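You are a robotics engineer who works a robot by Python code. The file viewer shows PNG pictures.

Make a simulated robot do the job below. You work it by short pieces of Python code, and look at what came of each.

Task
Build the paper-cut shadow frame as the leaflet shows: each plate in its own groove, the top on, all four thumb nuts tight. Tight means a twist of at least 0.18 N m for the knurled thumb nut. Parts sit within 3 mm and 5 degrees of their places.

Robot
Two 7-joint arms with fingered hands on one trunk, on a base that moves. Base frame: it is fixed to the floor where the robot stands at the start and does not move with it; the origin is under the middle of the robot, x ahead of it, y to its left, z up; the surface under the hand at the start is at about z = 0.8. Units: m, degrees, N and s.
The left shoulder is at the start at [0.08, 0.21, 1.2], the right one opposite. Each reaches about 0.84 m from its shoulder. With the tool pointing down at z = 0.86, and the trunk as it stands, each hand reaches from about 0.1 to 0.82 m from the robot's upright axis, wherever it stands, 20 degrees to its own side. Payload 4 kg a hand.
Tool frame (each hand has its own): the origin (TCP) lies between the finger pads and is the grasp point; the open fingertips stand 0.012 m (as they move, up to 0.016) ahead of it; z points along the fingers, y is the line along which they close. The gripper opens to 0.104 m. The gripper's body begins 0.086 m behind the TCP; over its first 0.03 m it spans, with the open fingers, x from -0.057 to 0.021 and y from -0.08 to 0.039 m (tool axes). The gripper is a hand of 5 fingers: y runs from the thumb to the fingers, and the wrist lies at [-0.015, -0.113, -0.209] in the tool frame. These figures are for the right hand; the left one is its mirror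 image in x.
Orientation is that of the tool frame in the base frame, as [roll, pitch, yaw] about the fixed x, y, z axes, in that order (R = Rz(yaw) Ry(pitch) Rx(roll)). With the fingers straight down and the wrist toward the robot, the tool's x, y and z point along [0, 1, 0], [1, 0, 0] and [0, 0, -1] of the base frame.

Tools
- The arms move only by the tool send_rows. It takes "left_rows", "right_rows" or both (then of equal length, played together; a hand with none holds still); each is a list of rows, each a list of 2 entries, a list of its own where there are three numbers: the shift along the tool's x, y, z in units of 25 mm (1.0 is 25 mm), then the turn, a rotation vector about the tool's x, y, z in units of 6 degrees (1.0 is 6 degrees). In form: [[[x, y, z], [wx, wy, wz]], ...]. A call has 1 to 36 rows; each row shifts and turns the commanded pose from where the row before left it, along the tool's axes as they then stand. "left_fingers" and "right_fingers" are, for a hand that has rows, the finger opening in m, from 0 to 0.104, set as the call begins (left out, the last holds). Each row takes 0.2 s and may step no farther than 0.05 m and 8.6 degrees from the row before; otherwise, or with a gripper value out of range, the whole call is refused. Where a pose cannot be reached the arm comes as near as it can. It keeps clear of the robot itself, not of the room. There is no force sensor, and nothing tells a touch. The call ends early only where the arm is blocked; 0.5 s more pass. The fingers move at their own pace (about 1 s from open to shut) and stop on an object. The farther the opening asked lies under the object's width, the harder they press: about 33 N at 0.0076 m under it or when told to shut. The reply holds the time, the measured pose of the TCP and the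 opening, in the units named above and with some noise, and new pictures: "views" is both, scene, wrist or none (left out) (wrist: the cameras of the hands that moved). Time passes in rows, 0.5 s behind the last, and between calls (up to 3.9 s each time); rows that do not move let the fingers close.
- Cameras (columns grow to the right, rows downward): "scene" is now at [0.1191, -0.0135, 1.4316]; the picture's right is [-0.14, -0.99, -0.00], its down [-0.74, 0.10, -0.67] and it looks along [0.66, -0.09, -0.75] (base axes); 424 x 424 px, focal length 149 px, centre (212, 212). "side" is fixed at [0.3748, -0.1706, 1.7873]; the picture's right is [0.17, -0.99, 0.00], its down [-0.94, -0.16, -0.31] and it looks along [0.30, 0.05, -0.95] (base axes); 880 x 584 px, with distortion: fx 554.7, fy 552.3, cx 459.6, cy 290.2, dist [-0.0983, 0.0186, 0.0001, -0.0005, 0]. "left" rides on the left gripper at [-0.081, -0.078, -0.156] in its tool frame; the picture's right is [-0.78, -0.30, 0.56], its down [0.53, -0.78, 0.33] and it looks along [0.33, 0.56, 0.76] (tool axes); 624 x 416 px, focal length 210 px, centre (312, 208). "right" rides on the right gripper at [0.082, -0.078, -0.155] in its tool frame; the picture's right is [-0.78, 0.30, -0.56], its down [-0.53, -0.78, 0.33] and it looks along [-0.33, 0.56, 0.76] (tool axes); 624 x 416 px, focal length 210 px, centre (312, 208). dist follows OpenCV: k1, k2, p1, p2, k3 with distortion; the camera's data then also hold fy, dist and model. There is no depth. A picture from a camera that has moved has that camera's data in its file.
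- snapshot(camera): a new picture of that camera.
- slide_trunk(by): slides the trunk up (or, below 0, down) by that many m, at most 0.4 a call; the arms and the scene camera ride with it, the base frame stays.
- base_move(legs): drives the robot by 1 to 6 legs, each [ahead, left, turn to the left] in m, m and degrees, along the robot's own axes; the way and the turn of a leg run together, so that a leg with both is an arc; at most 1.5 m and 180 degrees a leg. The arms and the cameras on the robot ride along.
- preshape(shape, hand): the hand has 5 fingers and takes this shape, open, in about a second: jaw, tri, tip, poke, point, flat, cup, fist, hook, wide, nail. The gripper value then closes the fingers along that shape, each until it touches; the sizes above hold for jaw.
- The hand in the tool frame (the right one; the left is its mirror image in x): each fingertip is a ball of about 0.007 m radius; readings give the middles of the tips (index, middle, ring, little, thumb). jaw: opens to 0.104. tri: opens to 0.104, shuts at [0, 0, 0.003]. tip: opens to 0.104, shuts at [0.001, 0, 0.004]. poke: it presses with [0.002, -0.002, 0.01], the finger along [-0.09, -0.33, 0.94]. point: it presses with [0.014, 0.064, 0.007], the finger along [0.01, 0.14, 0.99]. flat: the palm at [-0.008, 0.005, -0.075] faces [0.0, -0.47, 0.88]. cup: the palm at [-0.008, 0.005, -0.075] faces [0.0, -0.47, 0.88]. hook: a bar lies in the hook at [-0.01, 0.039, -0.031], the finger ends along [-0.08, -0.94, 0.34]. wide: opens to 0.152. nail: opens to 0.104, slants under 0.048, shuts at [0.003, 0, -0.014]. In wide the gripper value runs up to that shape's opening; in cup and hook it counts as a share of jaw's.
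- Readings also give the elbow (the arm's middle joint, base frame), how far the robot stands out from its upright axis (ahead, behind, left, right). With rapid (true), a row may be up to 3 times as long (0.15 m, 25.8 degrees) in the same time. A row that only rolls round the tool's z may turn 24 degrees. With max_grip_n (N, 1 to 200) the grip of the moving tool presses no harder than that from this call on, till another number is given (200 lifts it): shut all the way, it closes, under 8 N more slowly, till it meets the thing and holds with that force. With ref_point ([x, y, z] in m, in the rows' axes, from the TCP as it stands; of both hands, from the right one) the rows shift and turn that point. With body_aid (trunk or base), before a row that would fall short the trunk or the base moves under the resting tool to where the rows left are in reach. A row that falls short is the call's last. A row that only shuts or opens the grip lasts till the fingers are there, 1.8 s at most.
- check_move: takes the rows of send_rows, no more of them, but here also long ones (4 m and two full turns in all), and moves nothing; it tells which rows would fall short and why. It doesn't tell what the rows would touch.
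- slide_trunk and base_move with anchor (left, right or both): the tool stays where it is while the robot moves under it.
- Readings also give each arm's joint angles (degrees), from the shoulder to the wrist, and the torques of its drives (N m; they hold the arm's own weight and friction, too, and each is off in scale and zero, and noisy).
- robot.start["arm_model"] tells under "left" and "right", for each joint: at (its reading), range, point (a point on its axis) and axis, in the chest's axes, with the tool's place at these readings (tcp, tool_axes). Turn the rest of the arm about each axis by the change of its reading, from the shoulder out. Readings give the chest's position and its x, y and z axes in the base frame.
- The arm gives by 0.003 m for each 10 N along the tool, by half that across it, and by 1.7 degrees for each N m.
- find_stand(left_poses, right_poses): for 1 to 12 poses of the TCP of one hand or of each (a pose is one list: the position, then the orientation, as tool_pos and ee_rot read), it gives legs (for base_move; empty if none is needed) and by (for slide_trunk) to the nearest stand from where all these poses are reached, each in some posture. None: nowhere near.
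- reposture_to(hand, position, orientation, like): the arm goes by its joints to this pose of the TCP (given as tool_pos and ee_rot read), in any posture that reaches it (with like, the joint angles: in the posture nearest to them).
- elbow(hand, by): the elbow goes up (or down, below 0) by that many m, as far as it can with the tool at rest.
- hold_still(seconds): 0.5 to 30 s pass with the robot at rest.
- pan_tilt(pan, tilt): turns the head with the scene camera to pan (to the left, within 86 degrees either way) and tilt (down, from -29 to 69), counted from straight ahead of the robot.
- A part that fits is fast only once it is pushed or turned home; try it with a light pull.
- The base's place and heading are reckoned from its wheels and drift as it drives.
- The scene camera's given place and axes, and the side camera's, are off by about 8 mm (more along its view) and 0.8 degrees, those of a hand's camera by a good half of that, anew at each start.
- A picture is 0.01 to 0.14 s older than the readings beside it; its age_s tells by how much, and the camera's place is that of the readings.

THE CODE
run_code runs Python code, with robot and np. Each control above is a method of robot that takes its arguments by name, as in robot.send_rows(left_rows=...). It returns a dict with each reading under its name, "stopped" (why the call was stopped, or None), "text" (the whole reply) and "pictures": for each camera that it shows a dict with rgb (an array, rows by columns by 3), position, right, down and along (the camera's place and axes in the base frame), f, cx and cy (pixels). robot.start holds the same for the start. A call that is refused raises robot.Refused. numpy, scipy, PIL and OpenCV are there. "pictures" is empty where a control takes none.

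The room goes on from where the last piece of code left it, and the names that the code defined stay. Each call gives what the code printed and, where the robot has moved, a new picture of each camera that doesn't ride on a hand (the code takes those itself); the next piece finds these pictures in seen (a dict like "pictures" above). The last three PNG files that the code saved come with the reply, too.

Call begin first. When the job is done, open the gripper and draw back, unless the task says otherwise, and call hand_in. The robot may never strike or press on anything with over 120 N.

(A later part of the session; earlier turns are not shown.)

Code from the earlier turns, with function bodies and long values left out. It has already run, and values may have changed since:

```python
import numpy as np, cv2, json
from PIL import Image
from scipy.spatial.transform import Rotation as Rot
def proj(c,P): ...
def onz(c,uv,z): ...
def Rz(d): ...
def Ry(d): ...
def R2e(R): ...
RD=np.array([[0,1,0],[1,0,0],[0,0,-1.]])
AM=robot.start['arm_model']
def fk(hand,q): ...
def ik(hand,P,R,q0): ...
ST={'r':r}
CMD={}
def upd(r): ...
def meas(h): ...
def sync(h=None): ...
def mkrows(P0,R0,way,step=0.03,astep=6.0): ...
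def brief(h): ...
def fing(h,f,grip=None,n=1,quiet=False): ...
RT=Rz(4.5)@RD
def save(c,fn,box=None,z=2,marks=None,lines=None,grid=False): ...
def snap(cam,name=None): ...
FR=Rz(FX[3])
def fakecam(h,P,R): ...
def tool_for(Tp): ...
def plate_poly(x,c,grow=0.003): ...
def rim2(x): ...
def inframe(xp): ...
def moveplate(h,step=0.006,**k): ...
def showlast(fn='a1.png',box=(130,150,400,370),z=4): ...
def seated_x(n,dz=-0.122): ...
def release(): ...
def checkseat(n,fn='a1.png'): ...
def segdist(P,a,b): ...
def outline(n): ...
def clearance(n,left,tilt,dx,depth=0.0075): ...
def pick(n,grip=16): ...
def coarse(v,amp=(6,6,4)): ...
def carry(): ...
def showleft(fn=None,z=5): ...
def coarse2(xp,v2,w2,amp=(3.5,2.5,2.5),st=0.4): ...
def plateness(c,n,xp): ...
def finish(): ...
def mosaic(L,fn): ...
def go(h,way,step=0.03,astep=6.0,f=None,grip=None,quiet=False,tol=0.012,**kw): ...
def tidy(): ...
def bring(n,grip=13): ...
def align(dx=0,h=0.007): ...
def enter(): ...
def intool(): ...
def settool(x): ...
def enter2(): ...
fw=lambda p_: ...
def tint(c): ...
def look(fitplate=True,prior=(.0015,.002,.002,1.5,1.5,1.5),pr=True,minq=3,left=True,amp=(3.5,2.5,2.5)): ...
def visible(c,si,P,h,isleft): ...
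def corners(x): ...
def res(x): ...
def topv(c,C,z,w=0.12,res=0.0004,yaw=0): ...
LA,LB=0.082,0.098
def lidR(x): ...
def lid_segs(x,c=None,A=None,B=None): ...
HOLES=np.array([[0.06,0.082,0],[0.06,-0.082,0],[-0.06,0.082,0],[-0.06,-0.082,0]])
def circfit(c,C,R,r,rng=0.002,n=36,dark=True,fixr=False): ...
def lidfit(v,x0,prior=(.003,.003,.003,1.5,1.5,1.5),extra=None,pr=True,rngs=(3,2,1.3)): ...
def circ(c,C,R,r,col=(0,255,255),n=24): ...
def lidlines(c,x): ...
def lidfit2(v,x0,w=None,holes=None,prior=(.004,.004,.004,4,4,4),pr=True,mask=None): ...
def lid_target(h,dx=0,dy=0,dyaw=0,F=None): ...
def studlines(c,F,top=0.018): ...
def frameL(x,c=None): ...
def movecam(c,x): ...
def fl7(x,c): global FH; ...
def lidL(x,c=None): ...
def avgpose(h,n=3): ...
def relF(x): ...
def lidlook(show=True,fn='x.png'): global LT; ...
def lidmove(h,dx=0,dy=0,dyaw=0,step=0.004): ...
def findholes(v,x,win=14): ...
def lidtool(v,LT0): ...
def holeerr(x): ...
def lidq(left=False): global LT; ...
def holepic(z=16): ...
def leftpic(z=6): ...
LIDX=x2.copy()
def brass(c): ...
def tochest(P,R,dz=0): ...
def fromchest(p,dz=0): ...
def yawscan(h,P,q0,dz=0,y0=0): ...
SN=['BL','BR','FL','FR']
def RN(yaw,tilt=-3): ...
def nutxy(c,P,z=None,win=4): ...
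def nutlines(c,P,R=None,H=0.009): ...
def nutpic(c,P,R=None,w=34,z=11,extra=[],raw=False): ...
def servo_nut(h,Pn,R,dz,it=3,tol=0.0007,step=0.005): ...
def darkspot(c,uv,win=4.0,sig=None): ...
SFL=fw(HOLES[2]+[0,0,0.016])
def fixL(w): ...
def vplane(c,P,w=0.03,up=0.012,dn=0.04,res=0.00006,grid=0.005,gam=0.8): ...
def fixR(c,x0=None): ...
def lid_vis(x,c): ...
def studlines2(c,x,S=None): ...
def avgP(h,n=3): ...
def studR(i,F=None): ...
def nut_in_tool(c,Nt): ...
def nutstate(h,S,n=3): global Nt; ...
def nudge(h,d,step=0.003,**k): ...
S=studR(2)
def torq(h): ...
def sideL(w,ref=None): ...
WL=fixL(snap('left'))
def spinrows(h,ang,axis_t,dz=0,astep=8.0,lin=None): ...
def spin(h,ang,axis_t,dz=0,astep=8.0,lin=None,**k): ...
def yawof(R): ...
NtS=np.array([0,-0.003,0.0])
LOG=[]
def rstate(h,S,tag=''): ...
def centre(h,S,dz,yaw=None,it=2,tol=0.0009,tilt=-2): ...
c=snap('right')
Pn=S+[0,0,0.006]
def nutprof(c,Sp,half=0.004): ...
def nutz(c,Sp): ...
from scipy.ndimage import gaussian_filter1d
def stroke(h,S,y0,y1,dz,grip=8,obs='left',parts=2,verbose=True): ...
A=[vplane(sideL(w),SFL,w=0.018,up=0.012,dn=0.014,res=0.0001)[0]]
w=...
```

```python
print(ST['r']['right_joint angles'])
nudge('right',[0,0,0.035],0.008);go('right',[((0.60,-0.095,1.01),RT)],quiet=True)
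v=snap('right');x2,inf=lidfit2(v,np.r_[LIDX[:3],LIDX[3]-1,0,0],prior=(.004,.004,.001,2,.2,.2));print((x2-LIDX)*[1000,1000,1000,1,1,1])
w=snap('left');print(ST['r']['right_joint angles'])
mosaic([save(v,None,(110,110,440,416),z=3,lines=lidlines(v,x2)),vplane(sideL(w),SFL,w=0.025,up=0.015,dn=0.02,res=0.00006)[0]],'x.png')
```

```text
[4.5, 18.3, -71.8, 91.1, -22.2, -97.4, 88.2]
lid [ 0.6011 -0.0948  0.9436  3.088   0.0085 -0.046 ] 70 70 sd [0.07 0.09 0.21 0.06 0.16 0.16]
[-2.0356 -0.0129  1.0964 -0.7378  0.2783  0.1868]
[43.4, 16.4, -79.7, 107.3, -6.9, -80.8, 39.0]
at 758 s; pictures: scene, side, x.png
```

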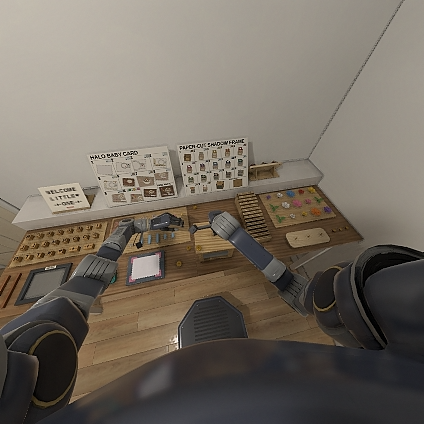

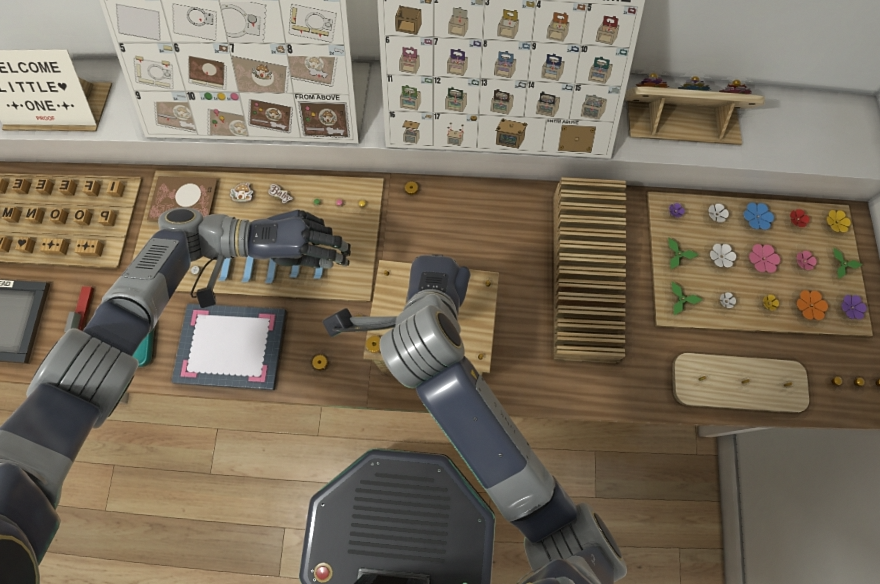

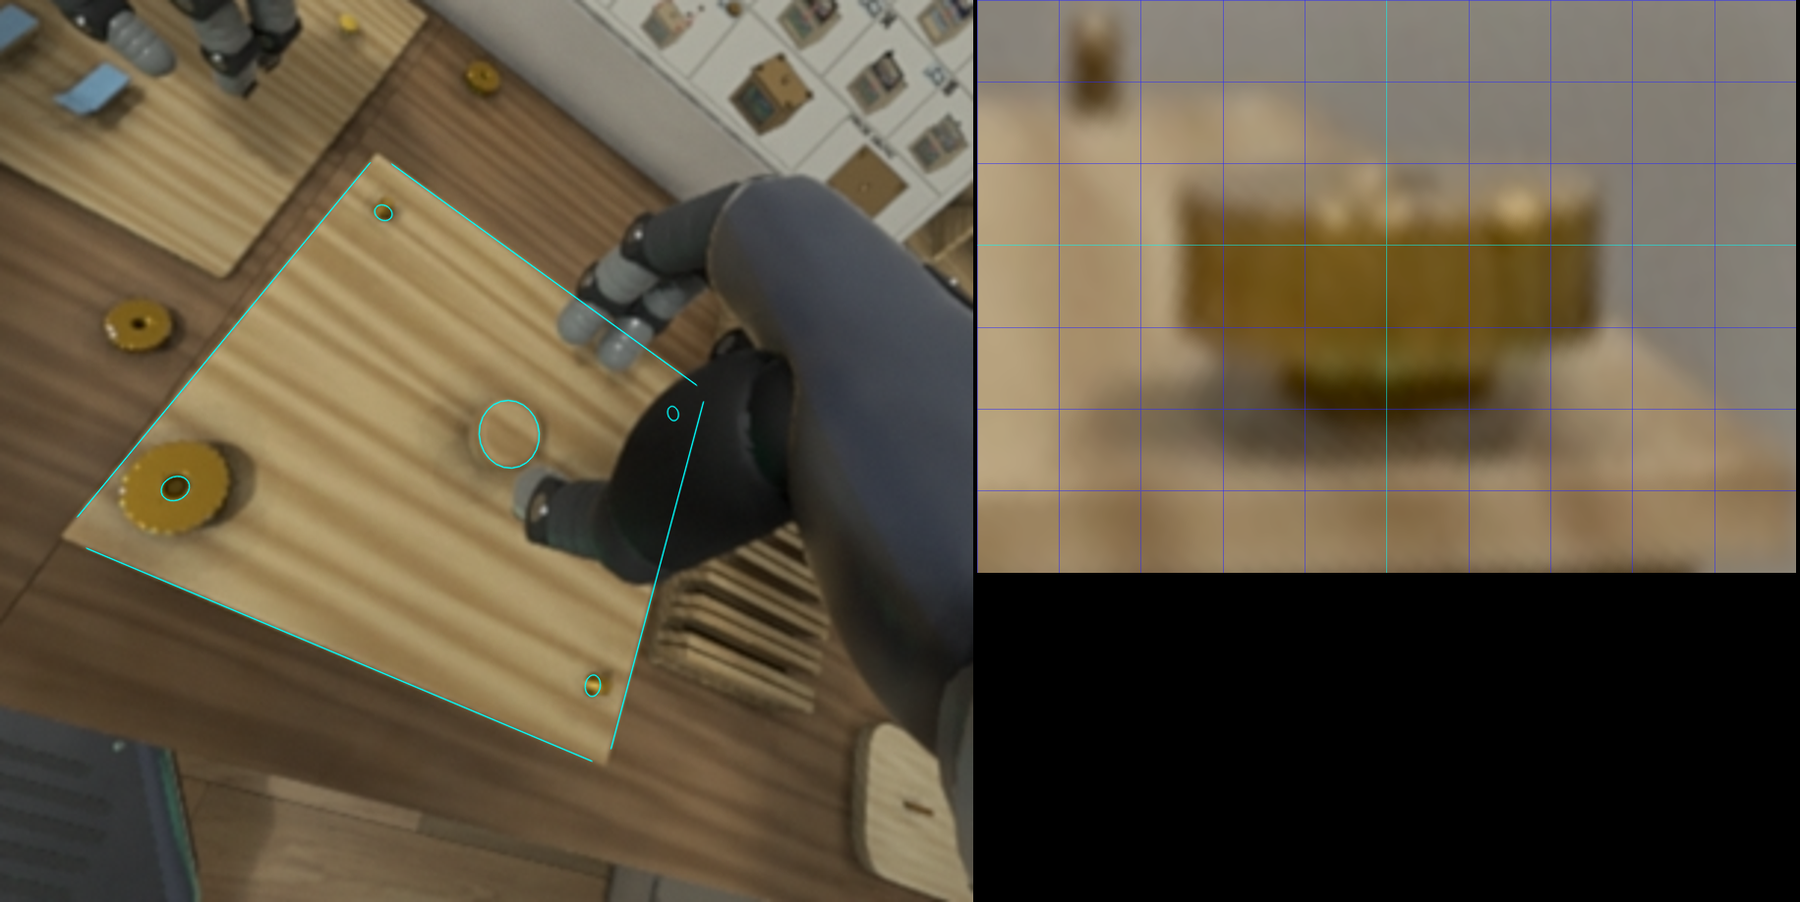

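```python
Pn,q=nutxy(v,x2[:3]+Rz(x2[3])@(HOLES[2]+[0,0,0.0143]));print(Pn,S)
S=np.r_[Pn[:2],S[2]]
def stroke(h,S,y0,y1,dz,grip=8,parts=3,ztop=0.004,gain=0.5):
    """from an open hand: swing to y0, grip, turn to y1, open. S follows the seen nut"""
    a=y0-yawof(CMD[h][1])
    if abs(a)>1: spin(h,a,NtS,dz=0.0006,astep=8.2)
    centre(h,S,dz+0.0003,yaw=y0,it=1)
    c=snap(h);Pn,q=nutxy(c,S+[0,0,ztop]);off=(Pn-S)[:2];S[:2]+=gain*np.clip(off,-0.003,0.003)
    centre(h,S,dz+0.0003,yaw=y0,it=1)
    T_o=torq(h)[4:];fing(h,0.0,grip=grip,n=1,quiet=True);Ts=[];lag=[];es=[];e=np.zeros(3)
    for k in range(parts):
        spin(h,(y1-y0)/parts,NtS,dz=-0.0005/parts,astep=7.0,lin=-0.4*e);P,R=meas(h);Ts.append(torq(h)[6]);lag.append(float(round(yawof(R)-yawof(CMD[h][1]),1)))
        e=P+R@NtS-S-[0,0,dz];es.append((e*1000).round(1).tolist())
    t=np.array(ST['r'][h+'_fingertips'])[[0,1,4]]*1000;Tg=torq(h)[4:]
    fing(h,0.040,n=1,quiet=True);To=torq(h)[4:];lo=round(yawof(meas(h)[1])-yawof(CMD[h][1]),1)
    print('t',ST['r']['time'],'seen',(off*1000).round(1),'e',es,'lag',lag,lo,'T7',np.round(Ts,2),'dT',(Tg-To).round(2),'tips',t[:,:2].round(1).tolist(),'q2',ST['r'][h+'_joint angles'][1])
def nutz(c,Sp):
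    A=nutprof(c,Sp);z=12-(np.arange(len(A))+.5)*0.05;b=gaussian_filter1d(A[:,2],6);g=gaussian_filter1d(A[:,:2].mean(1),6)
    db=np.gradient(b);dg=np.gradient(g);m1=(z>-2.5)&(z<7);m2=(z<-3)&(z>-11)
    A2=vplane(c,Sp+FR@np.array([0.03,0,0]),w=0.004,up=-0.005,dn=0.03,res=0.00005,grid=None,gam=1)[0].astype(np.float32).mean((1,2));z2=-5-(np.arange(len(A2))+.5)*0.05
    d2=np.gradient(gaussian_filter1d(A2,6));m3=(z2<-15)&(z2>-23)
    return [float(round(a,2)) for a in (z[m1][db[m1].argmin()],z[m2][dg[m2].argmin()],z2[m3][d2[m3].argmin()])]
print(nutz(sideL(w),SFL))
R=RN(100,-2);go('right',[(S+[0,0,0.05]-R@NtS,R)],quiet=True);print(ST['r']['right_joint angles'])
centre('right',S,0.05,yaw=100,it=1);nudge('right',[0,0,-0.03],0.01);centre('right',S,0.02,yaw=100,it=1);nudge('right',[0,0,-0.0145],0.005)
A=[]
for k in range(4):
    stroke('right',S,100,-20,0.0042);w=snap('left');print('   z',nutz(sideL(w),SFL))
    A.append(vplane(sideL(w),SFL,w=0.018,up=0.012,dn=0.02,res=0.00008)[0])
mosaic(A,'x.png')
```

```text
[ 0.5359 -0.016   0.9579] [ 0.5372 -0.0174  0.9524]
[1.38, -7.98, -20.33]
[36.4, 42.9, -84.1, 91.2, 71.5, -68.2, -50.1]
t 774.7 seen [1.9 0.6] e [[0.8, 0.5, -0.6], [1.4, -0.1, -0.2], [1.2, 1.0, -1.4]] lag [0.4, 0.3, 0.4] 0.5 T7 [0.15 0.16 0.21] dT [ 0.48 -0.05  0.09] tips [[8.2, 11.0], [-8.8, 11.8], [0.3, -21.4]] q2 -15.3
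   z [1.07, -8.33, -20.38]
t 788.0 seen [0.8 0.2] e [[-0.2, 1.5, 1.6], [0.3, 1.4, 0.3], [0.4, 0.1, -0.1]] lag [0.5, 0.1, 0.3] 0.6 T7 [0.1  0.07 0.13] dT [ 0.39 -0.47  0.03] tips [[9.6, 10.7], [-8.1, 11.7], [0.2, -22.3]] q2 -13.8
   z [0.88, -8.33, -20.42]
t 801.3 seen [-1.  -0.2] e [[0.5, 0.1, -2.0], [-0.2, -0.0, -0.1], [-0.5, -0.2, -0.5]] lag [0.7, 0.4, 0.6] 0.6 T7 [0.1  0.17 0.25] dT [0.2  0.23 0.14] tips [[9.4, 11.7], [-8.6, 10.9], [-0.8, -21.0]] q2 -14.5
   z [0.42, -8.93, -20.38]
t 814.7 seen [-0.6 -0.5] e [[0.1, 2.1, 0.2], [0.8, -0.2, 0.3], [-0.6, -0.8, -0.4]] lag [0.7, 0.8, 0.8] 0.8 T7 [0.28 0.18 0.15] dT [ 0.41 -0.36  0.06] tips [[8.7, 10.1], [-9.3, 11.1], [-2.0, -21.9]] q2 -13.2
   z [0.22, -8.88, -20.38]
at 815 s; pictures: scene, side, x.png
```

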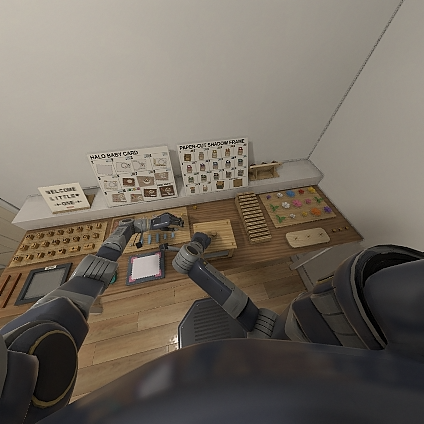

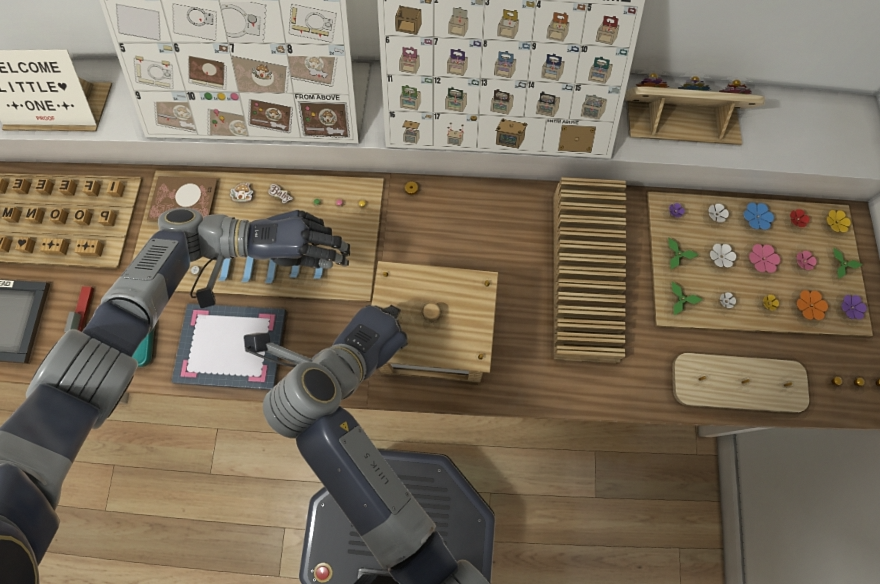

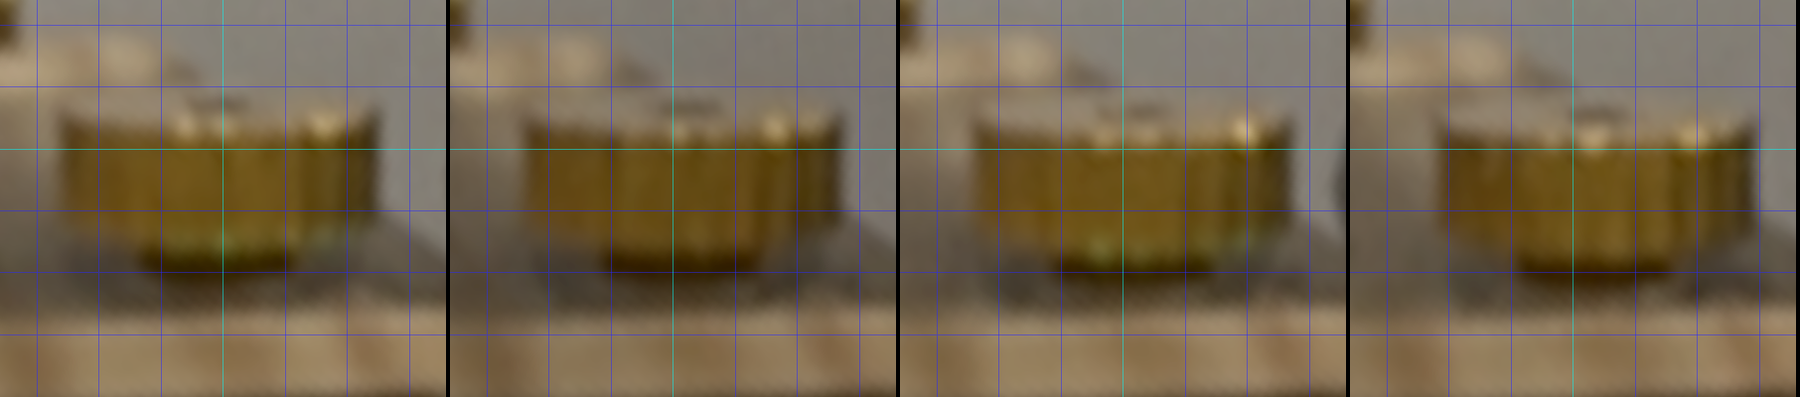

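```python
LIKE={('right',2):[29,70,-119,86,106,-30,-54]}
def over(h,S,yaw,like=None,hgt=0.05,dz=0.0046):
    R=RN(yaw,-2)
    if like is not None:
        upd(robot.reposture_to(hand=h,position=list(map(float,S+[0,0,0.11]-R@NtS)),orientation=list(map(float,R2e(R))),like=like));sync(h);print('q',ST['r'][h+'_joint angles'],ST['r']['stopped'])
    go(h,[(S+[0,0,0.025]-R@NtS,R)],step=0.02,quiet=True);centre(h,S,0.025,yaw=yaw,it=1)
    if dz is not None: nudge(h,[0,0,dz+0.0008-0.025],0.006)
nudge('right',[0,0,0.02],0.007);nudge('right',[0,0,0.09],0.03)
over('right',S,100,LIKE[('right',2)]);A=[]
for k in range(2):
    stroke('right',S,100,-20,0.0042,parts=4,ztop=0.003);w=snap('left');print('   z',nutz(sideL(w),SFL))
    A.append(vplane(sideL(w),SFL,w=0.018,up=0.012,dn=0.02,res=0.00008)[0])
mosaic(A,'x.png')
```

```text
q [32.3, 81.6, -109.4, 97.9, 104.4, -39.2, -42.0] None
t 835.2 seen [-0.1  0.3] e [[0.2, 0.6, -0.3], [0.8, -0.5, 1.4], [-0.1, 1.6, 1.3], [-3.0, 1.3, -0.5]] lag [0.1, -0.0, 0.4, 0.4] -0.0 T7 [0.3  0.37 0.34 0.29] dT [ 0.48 -0.38  0.2 ] tips [[8.9, 13.9], [-8.4, 9.7], [-0.9, -19.7]] q2 18.9
   z [-0.73, -10.12, -21.42]
t 849.2 seen [0.6 6.3] e [[-0.2, 0.3, -2.2], [-1.4, -0.9, 0.9], [-0.0, 1.1, 0.1], [-1.9, -0.9, -0.4]] lag [0.1, 0.2, 0.0, -0.3] -0.1 T7 [0.36 0.26 0.38 0.37] dT [-0.29  0.71  0.25] tips [[7.4, 14.8], [-8.7, 10.4], [1.0, -13.9]] q2 20.1
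   z [-2.28, -3.03, -22.98]
at 849 s; pictures: scene, side, x.png
```

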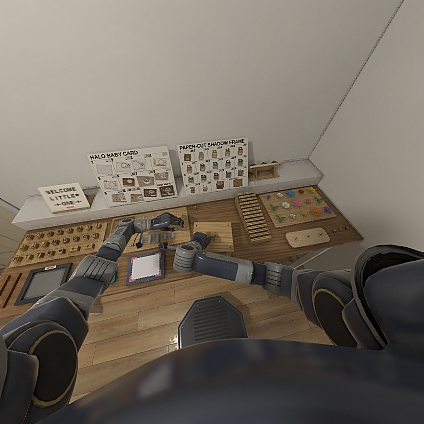

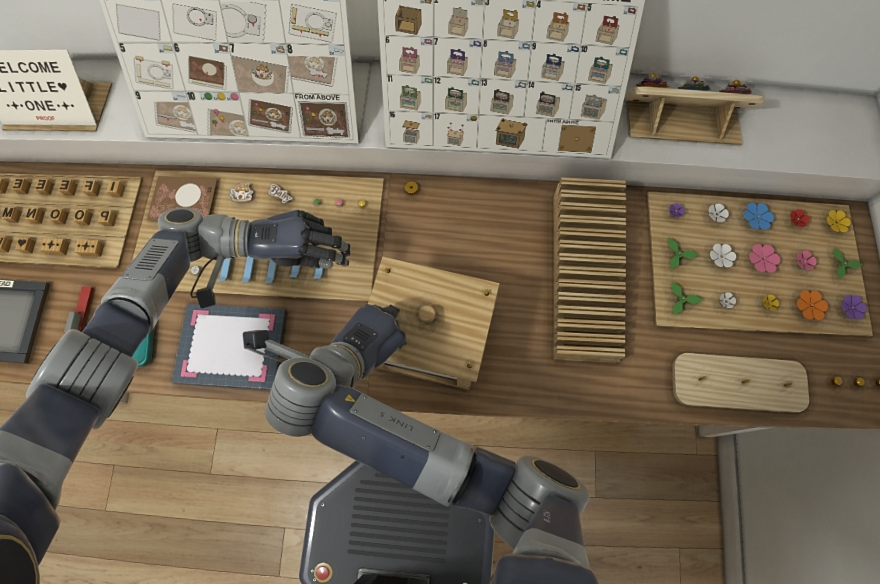

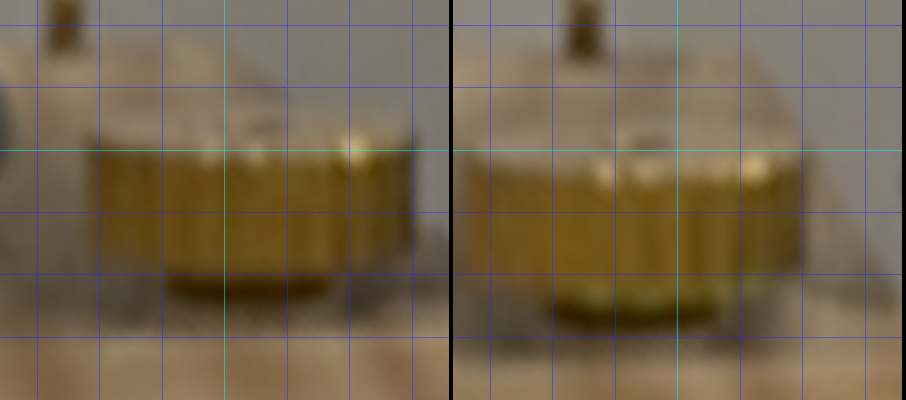

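```python
nudge('right',[0,0,0.02],0.007);nudge('right',[0,0,0.03],0.02);go('right',[((0.60,-0.09,1.01),RN(-3,0))],quiet=True)
def lidsearch(v,x0,dyaws=(0,),dxy=((0,0),)):
    best=None
    for dy in dyaws:
        for d in dxy:
            x,inf=lidfit2(v,np.array(x0)+[d[0],d[1],0,dy,0,0],prior=(.004,.004,.001,2,.1,.1),pr=False)
            if best is None or inf['inl']>best[1]['inl']: best=(x,inf)
    print('lid',best[0].round(4),best[1]['inl'],best[1]['n']);return best[0]
v=snap('right');save(v,'a1.png',(100,100,450,416),z=3.5)
```

```text
at 852 s; pictures: scene, side, a1.png
```

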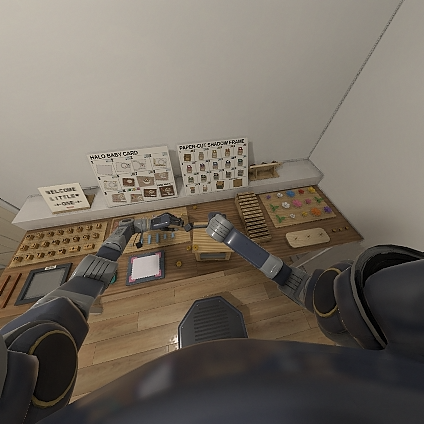

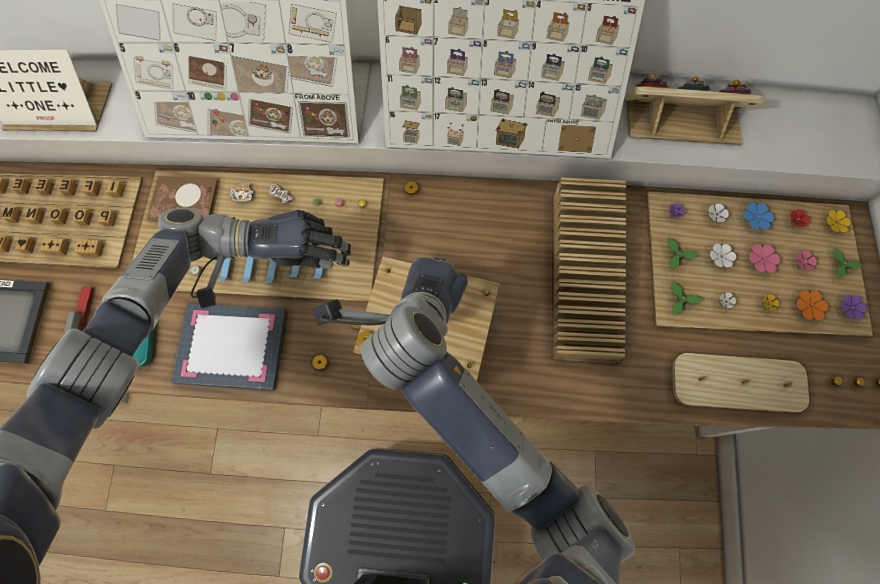

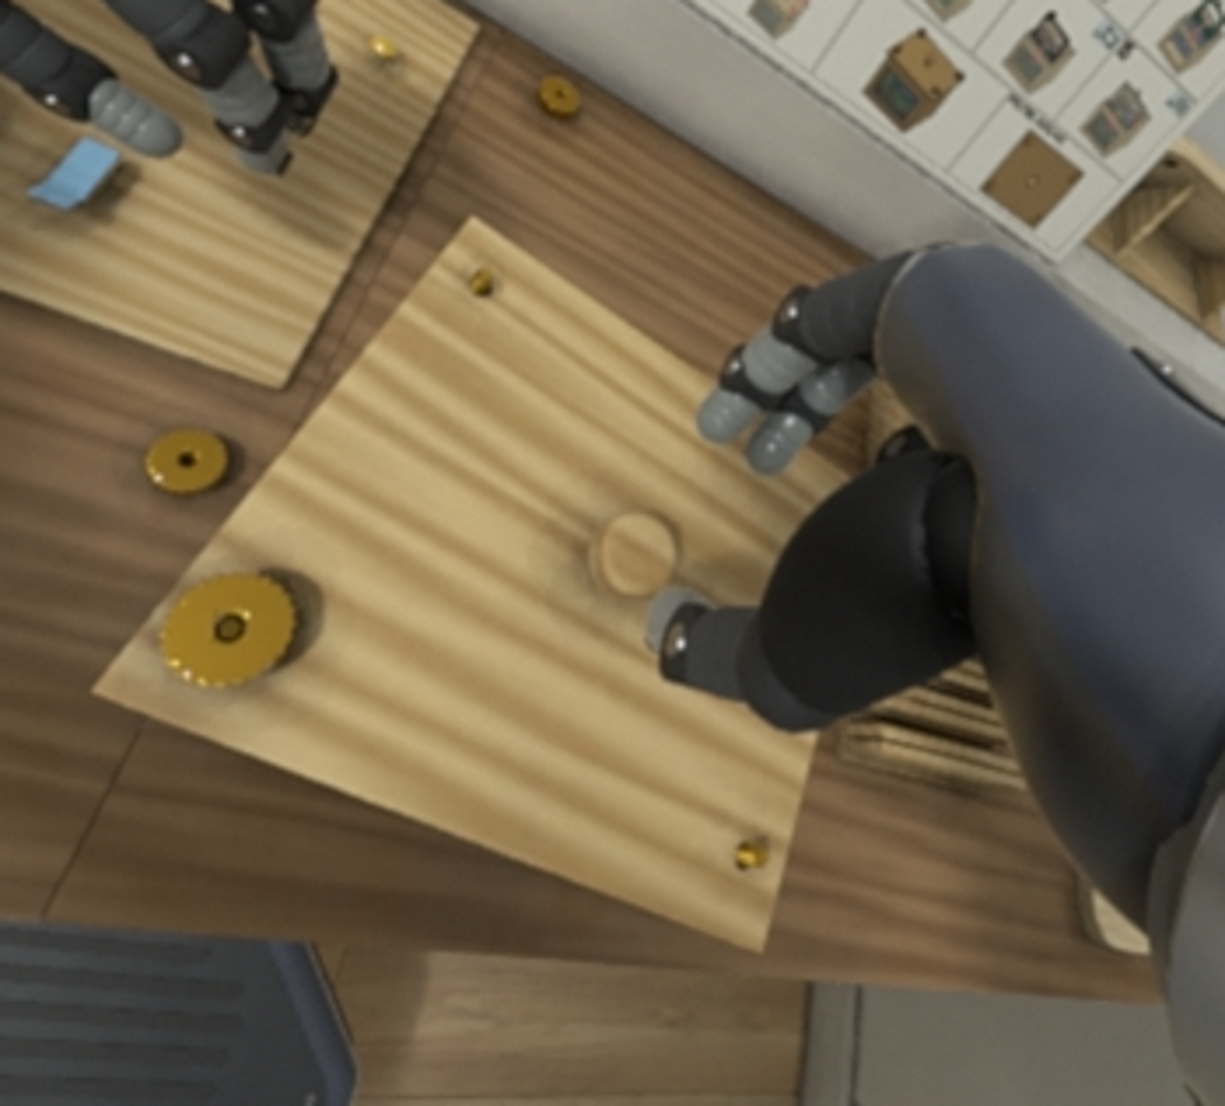

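```python
def lidfromcorners(v,uvs,idx,z=0.943):
    C=np.array([[LA,LB],[LA,-LB],[-LA,LB],[-LA,-LB]])[idx];P=np.array([onz(v,uv,z)[:2] for uv in uvs])
    a=C-C.mean(0);b=P-P.mean(0);yaw=np.degrees(np.arctan2((a[:,0]*b[:,1]-a[:,1]*b[:,0]).sum(),(a*b).sum()));return np.r_[P.mean(0)-Rz(yaw)[:2,:2]@C.mean(0),z,yaw,0,0]
x0=lidfromcorners(v,[(100+472/3.5,100+216/3.5),(100+92/3.5,100+690/3.5),(100+764/3.5,100+952/3.5)],[0,2,3])
LX=lidsearch(v,x0);print((LX-LIDX)*[1000,1000,1000,1,1,1])
for i in range(4): print(SN[i],(LX[:3]+Rz(LX[3])@HOLES[i]).round(4),((LIDX[:3]+Rz(LIDX[3])@HOLES[i])-(LX[:3]+Rz(LX[3])@HOLES[i])).round(4))
print(nutxy(v,LX[:3]+Rz(LX[3])@(HOLES[2]+[0,0,0.013])))
```

```text
lid [ 0.5969 -0.0874  0.9425 -4.2096  0.0116 -0.0152] 70 70
[-6.2275  7.4135 -0.0179 -8.0354  0.2815  0.2175]
BL [ 0.6628 -0.01    0.9425] [-0.0052  0.001   0.    ]
BR [ 0.6508 -0.1735  0.9425] [0.0177 0.001  0.    ]
FL [ 0.5431 -0.0012  0.9425] [-0.0053 -0.0158  0.    ]
FR [ 0.5311 -0.1647  0.9425] [ 0.0177 -0.0159  0.    ]
(array([ 0.5419, -0.001 ,  0.9555]), np.float32(-0.2244854))
at 852 s; pictures: none, as the robot has not moved
```

```python
RRo=Rz(89)@Ry(-42)@RD
go('right',[((0.62,-0.20,1.08),RN(10,0))],quiet=True)
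q,e=ik('right',*tochest((0.68,-0.31,1.04),RRo),[60,50,-50,60,-100,-80,100]);print(q.round(),e,fromchest(fk('right',q)[2][3]))
for q0 in ([45,45,-50,50,110,-85,-110],[60,70,-90,80,120,-60,-60],[30,45,50,30,-118,-85,110]):
    q,e=ik('right',*tochest((0.68,-0.31,1.04),RRo),q0);print(q.round(),round(e,2),fromchest(fk('right',q)[2][3]).round(3))
print(ST['r']['left_joint angles'],ST['r']['right_joint angles'])
rows,_,_=mkrows(*CMD['right'],[((0.68,-0.31,1.04),RRo)],0.03,6);print(robot.check_move(right_rows=rows)['text'][:400])
```

```text
[  20.   85.  144.   67.  -83. -108.  169.] 117.45264285395118 [ 0.5418 -0.3218  1.3838]
[  42.   58.  -49.   12.  112. -109. -120.] 0.0 [ 0.436 -0.417  1.226]
[  44.   60.  -74.   12.  136. -107. -121.] 0.0 [ 0.437 -0.431  1.243]
[  20.   85.  144.   67.  -83. -108.  169.] 117.45 [ 0.542 -0.322  1.384]
[20.8, 45.0, -51.3, 13.6, 122.8, -85.4, -125.7] [64.0, 28.9, -77.8, 116.0, 18.8, -84.0, 21.0]
every row is in reach
right fingertips at the last pose, as now bent (base frame): [[0.671, -0.286, 1.054], [0.689, -0.287, 1.053], [0.704, -0.352, 1.075], [0.715, -0.357, 1.079], [0.679, -0.328, 1.017]]
at 854 s; pictures: scene, side
```

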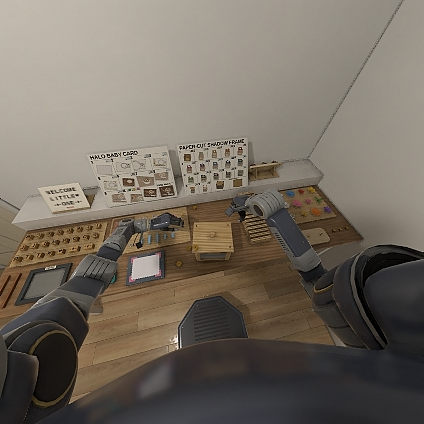

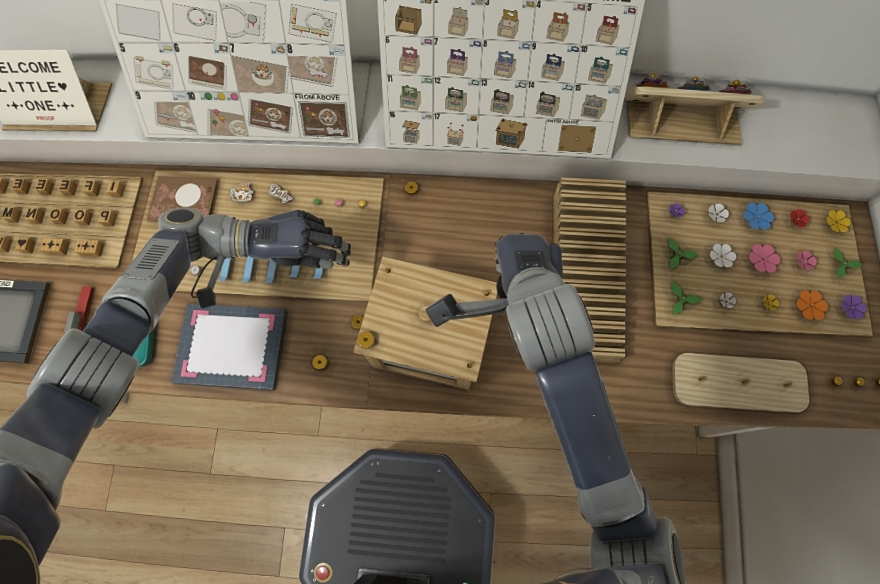

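```python
sync('left');P,R=CMD['left'];go('left',[(P+[-0.02,0.03,0.14],R)],quiet=True)
q,e=ik('left',*tochest((0.53,0.16,1.08),RN(-25)),[-50,35,90,100,-5,-70,-45]);print(q.round(),e,fromchest(fk('left',q)[2][3]))
upd(robot.reposture_to(hand='left',position=[0.55,0.17,1.08],orientation=list(map(float,R2e(RN(-25,0)))),like=[-55,45,85,105,-20,-80,-25]));sync('left');print(brief('left'),ST['r']['left_elbow'])
upd(robot.slide_trunk(by=-0.06));sync('left');sync('right');print(brief('left'),brief('right'))
for yaw,P in ((89,(0.67,-0.30,0.94)),(75,(0.65,-0.30,0.94)),(75,(0.63,-0.30,0.94))):
    R=Rz(yaw)@Ry(-42)@RD;q,e=ik('right',*tochest(P,R),[45,45,-50,50,110,-85,-110]);print(q.round(),round(e,2),fakecam('right',np.array(P),R)['position'].round(3),proj(fakecam('right',np.array(P),R),[LX[:3]+Rz(LX[3])@(h+[0,0,0.01]) for h in HOLES]).round().tolist())
```

```text
[ -71.   25.   96.  125.    9. -100.  -57.] 0.00031877414444647596 [0.2498 0.0391 1.1244]
left t=860.8 P=[0.5497 0.1695 1.08  ] e=[-180.0, 0.2, 65.1] err(mm)=[0. 0. 0.] [0. 0. 0.] w=0.0285 q=[-54.0, 19.6, 75.0, 119.6, 10.4, -101.4, -49.3] chest z=1.3965 [0.2615, 0.0785, 1.1098]
left t=862.1 P=[0.5513 0.1694 1.0209] e=[179.9, 0.2, 65.2] err(mm)=[0. 0. 0.] [0. 0. 0.] w=0.0285 q=[-53.9, 20.2, 75.2, 119.7, 10.0, -101.6, -49.8] chest z=1.3348 right t=862.1 P=[ 0.6231 -0.2011  1.0187] e=[-179.7, -0.5, 100.0] err(mm)=[0. 0. 0.] [0. 0. 0.] w=0.0403 q=[64.1, 29.1, -78.0, 115.8, 18.9, -83.8, 21.1] chest z=1.3348
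[  39.   56.  -45.    5.  108. -108. -127.] 1.42 [ 0.585 -0.46   1.003] [[291.0, 169.0], [292.0, 186.0], [241.0, 132.0], [214.0, 130.0]]
[  61.   39.  -50.   42.  107.  -95. -109.] 0.0 [ 0.529 -0.435  1.003] [[271.0, 154.0], [286.0, 182.0], [214.0, 114.0], [198.0, 125.0]]
[  63.   34.  -44.   47.  100.  -98. -107.] 0.0 [ 0.509 -0.435  1.003] [[279.0, 160.0], [297.0, 189.0], [224.0, 121.0], [216.0, 136.0]]
at 862 s; pictures: scene, side
```

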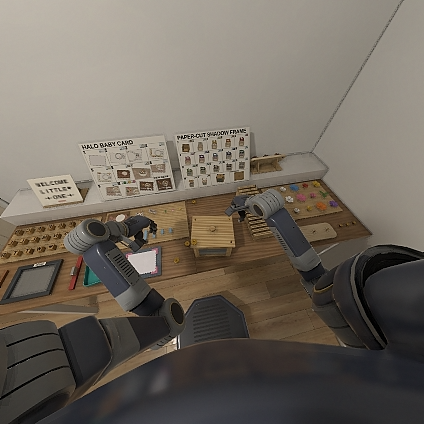

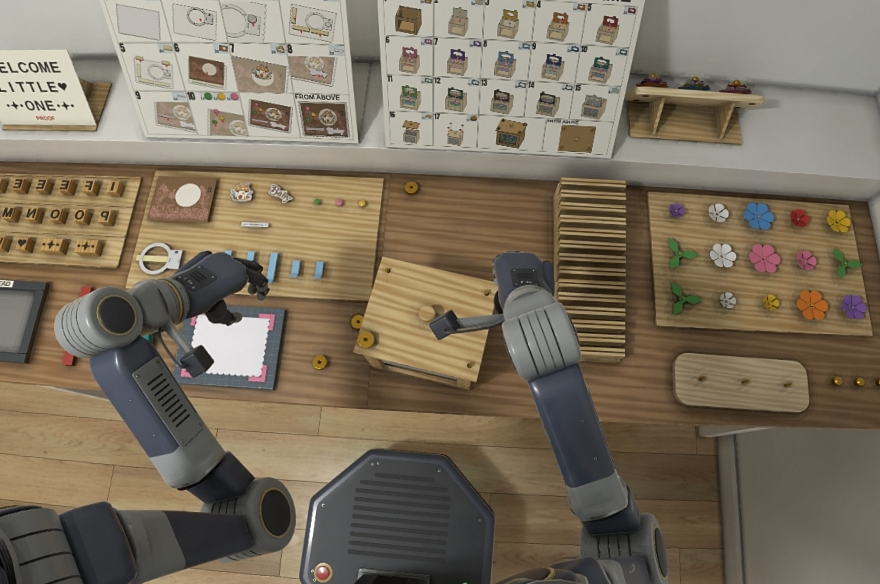

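```python
print(AM['left'])
def postures(h,P,R,n=60,seed=0):
    rg=np.array(AM[h]['range']);rs=np.random.RandomState(seed);out=[]
    for k in range(n):
        q,e=ik(h,*tochest(P,R),rs.uniform(rg[:,0]*0.7,rg[:,1]*0.8))
        if e<0.5: out.append((q,fromchest(fk(h,q)[2][3]),np.minimum(q-rg[:,0],rg[:,1]-q).min()))
    return out
for P,R in (((0.55,0.17,1.02),RN(-25,0)),((0.5165,0.10,0.813),RN(-25)),((0.531,-0.165,0.97),RN(-40))):
    o=postures('left',P,R,40);o.sort(key=lambda t:-t[1][1]);print()
    for q,el,m in o[::2]: print(q.round().astype(int),el.round(2),round(m))
```

```text
{'at': [-30.08, 75.51, 19.89, 84.48, -33.83, -115.51, -8.21], 'range': [[-107.0, 107.0], [-66.0, 124.0], [-147.0, 147.0], [2.0, 147.0], [-164.0, 164.0], [-115.0, 115.0], [-172.0, 172.0]], 'point': [[0.0764, 0.2116, 0.0701], [0.0766, 0.2115, 0.0001], [0.152, 0.1678, -0.0222], [0.3207, 0.0623, -0.0923], [0.348, 0.0848, -0.0008], [0.4398, 0.1113, 0.1794], [0.4822, 0.1112, 0.1236]], 'axis': [[-0.0029, 0.0013, 1.0], [-0.5012, -0.8653, -0.0003], [-0.8385, 0.4856, 0.2471], [-0.3986, -0.856, 0.3293], [-0.4504, -0.1301, -0.8833], [0.1137, -0.9896, 0.0878], [-0.6053, 0.0011, 0.796]], 'slides': [False, False, False, False, False, False, False], 'tcp': [0.5542, 0.096, -0.0294], 'tool_axes': [[0.0, 1.0, -0.0014], [1.0, 0.0, 0.0043], [0.0043, -0.0014, -1.0]]}

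[-102  -62   78  119   50  -59   16] [0.23 0.43 1.2 ] 4
[  79   55  -98  119 -131   64 -169] [0.22 0.41 1.17] 3
[  79   26  -81  119 -142   84  169] [0.21 0.29 1.06] 3
[  60   12  -54  119 -151   92  156] [0.22 0.22 1.04] 13
[ 40   8 -31 119  26 -95 -28] [0.23 0.19 1.04] 20
[ 34   8 -24 119  25 -95 -29] [0.23 0.19 1.04] 20
[ 27   8 -17 119  25 -95 -30] [0.23 0.18 1.04] 20
[ 15   7  -5 119  24 -96 -31] [0.23 0.17 1.03] 19
[  5   7   7 119  23 -96 -33] [0.23 0.17 1.03] 19
[-11   8  23 119  21 -97 -35] [0.24 0.15 1.04] 18
[-30  10  44 119  19 -98 -38] [0.24 0.14 1.04] 17
[-35  11  50 119  18 -99 -39] [0.25 0.13 1.04] 16
[ -50   17   69  119   12 -101  -46] [0.26 0.09 1.05] 14
[ -57   27   82  119    4 -102  -57] [0.28 0.04 1.07] 13
[-39 102 126 119 134  71  53] [ 0.45 -0.01  1.41] 21
[-55  63 102 119 156  96  88] [ 0.37 -0.06  1.2 ] 8
[-53  71 106 119 151  92  80] [ 0.39 -0.06  1.24] 13

[  64   52 -139   96   -8  -31   70] [0.29 0.4  1.16] 8
[  87   37 -135   96    9  -32   27] [0.2  0.36 1.1 ] 12
[-48 -20  29  95  21 -39 -18] [0.12 0.24 1.06] 46
[-42 -19  26  95  22 -40 -21] [0.12 0.23 1.06] 47
[-35 -18  21  95  22 -41 -24] [0.12 0.21 1.06] 48
[ -9 -16   3  95  23 -44 -35] [0.11 0.17 1.05] 50
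[  -6  -16    1   96 -157   44  144] [0.11 0.17 1.05] 7
[ -2 -16  -2  95  23 -45 -38] [0.11 0.16 1.05] 50
[ 12 -17 -11  95  23 -46 -43] [0.11 0.14 1.05] 49
[ 29 -18 -23  95  23 -48 -50] [0.12 0.11 1.06] 48
[ 41 -20 -30  95  22 -50 -55] [0.12 0.09 1.06] 46
[  70  -30  -43   96 -161   56  107] [0.16 0.01 1.08] 3
[-104   32  136   95   18  -57  -78] [ 0.17 -0.    1.09] 3

[   6   48  -89   97 -161   67 -131] [0.43 0.22 1.13] 3
[  2  33 -73  97  11 -71  33] [0.37 0.2  1.08] 44
[ -8  24 -55  97   5 -72  23] [0.33 0.18 1.06] 43
[-11  22 -50  97   4 -73  20] [0.32 0.17 1.05] 42
[-16  20 -43  97   3 -73  18] [0.3  0.16 1.05] 42
[-25  18 -31  97   0 -73  14] [0.29 0.15 1.04] 42
[-48  16  -3  97  -4 -73   7] [0.26 0.12 1.04] 42
[-58  16   8  97  -5 -72   4] [0.25 0.11 1.04] 43
[-76  18  31  97  -8 -72  -2] [0.23 0.09 1.04] 31
[-87  20  45  97 -11 -71  -7] [0.21 0.07 1.05] 20
[-104   34   75   97  161   67  157] [0.17 0.01 1.08] 3
[ 74 -41 -97  97 -22 -64 -30] [ 0.16 -0.02  1.11] 25
[ 73 -46 -92  97 -25 -62 -35] [ 0.15 -0.04  1.13] 20
[ 75 -63 -78  97 150  55 127] [ 0.15 -0.1   1.2 ] 3
[-101   75  111   97  147   48  114] [ 0.16 -0.12  1.26] 6
[-92  91 127  97 147  38  91] [ 0.21 -0.14  1.35] 15
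at 862 s; pictures: none, as the robot has not moved
```

```python
upd(robot.reposture_to(hand='left',position=[0.55,0.15,1.06],orientation=list(map(float,R2e(RN(-20,0)))),like=[70,45,-95,119,30,-70,10]));sync('left');print(brief('left'),ST['r']['left_elbow'])
RRo=Rz(80)@Ry(-42)@RD
go('right',[((0.64,-0.27,1.03),RN(20,0))],quiet=True)
upd(robot.reposture_to(hand='right',position=[0.655,-0.31,1.05],orientation=list(map(float,R2e(RRo))),like=[60,48,-55,45,112,-100,-105]));sync('right');print(brief('right'),ST['r']['right_elbow'])
go('right',[((0.655,-0.30,0.94),RRo)],step=0.02);print(ST['r']['right_elbow'])
w=snap('right');c=snap('left');save(w,'a1.png',z=2.5);save(c,'a2.png',z=2.5)
```

```text
left t=867.1 P=[0.5504 0.1493 1.06  ] e=[-179.9, 0.0, 70.2] err(mm)=[0. 0. 0.] [0. 0. 0.] w=0.0285 q=[71.3, 44.3, -84.2, 124.8, 41.6, -82.0, 15.0] chest z=1.3345 [0.245, 0.37, 1.118]
right t=870.8 P=[ 0.6546 -0.3107  1.0498] e=[138.0, 0.0, 170.0] err(mm)=[0. 0. 0.] [0. 0. 0.] w=0.0403 q=[67.6, 50.3, -62.4, 55.2, 121.7, -95.2, -95.5] chest z=1.3363 [0.3377, -0.4635, 1.1366]
right t=873.1 P=[ 0.6559 -0.2962  0.9392] e=[137.9, 0.0, 170.0] err(mm)=[ 0.9  3.8 -0.8] [ 0.1 -0.   0. ] w=0.0403 q=[58.6, 46.4, -63.9, 34.9, 120.7, -94.9, -114.3] chest z=1.3364
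[0.3602, -0.4378, 1.1229]
at 873 s; pictures: scene, side, a1.png, a2.png
```

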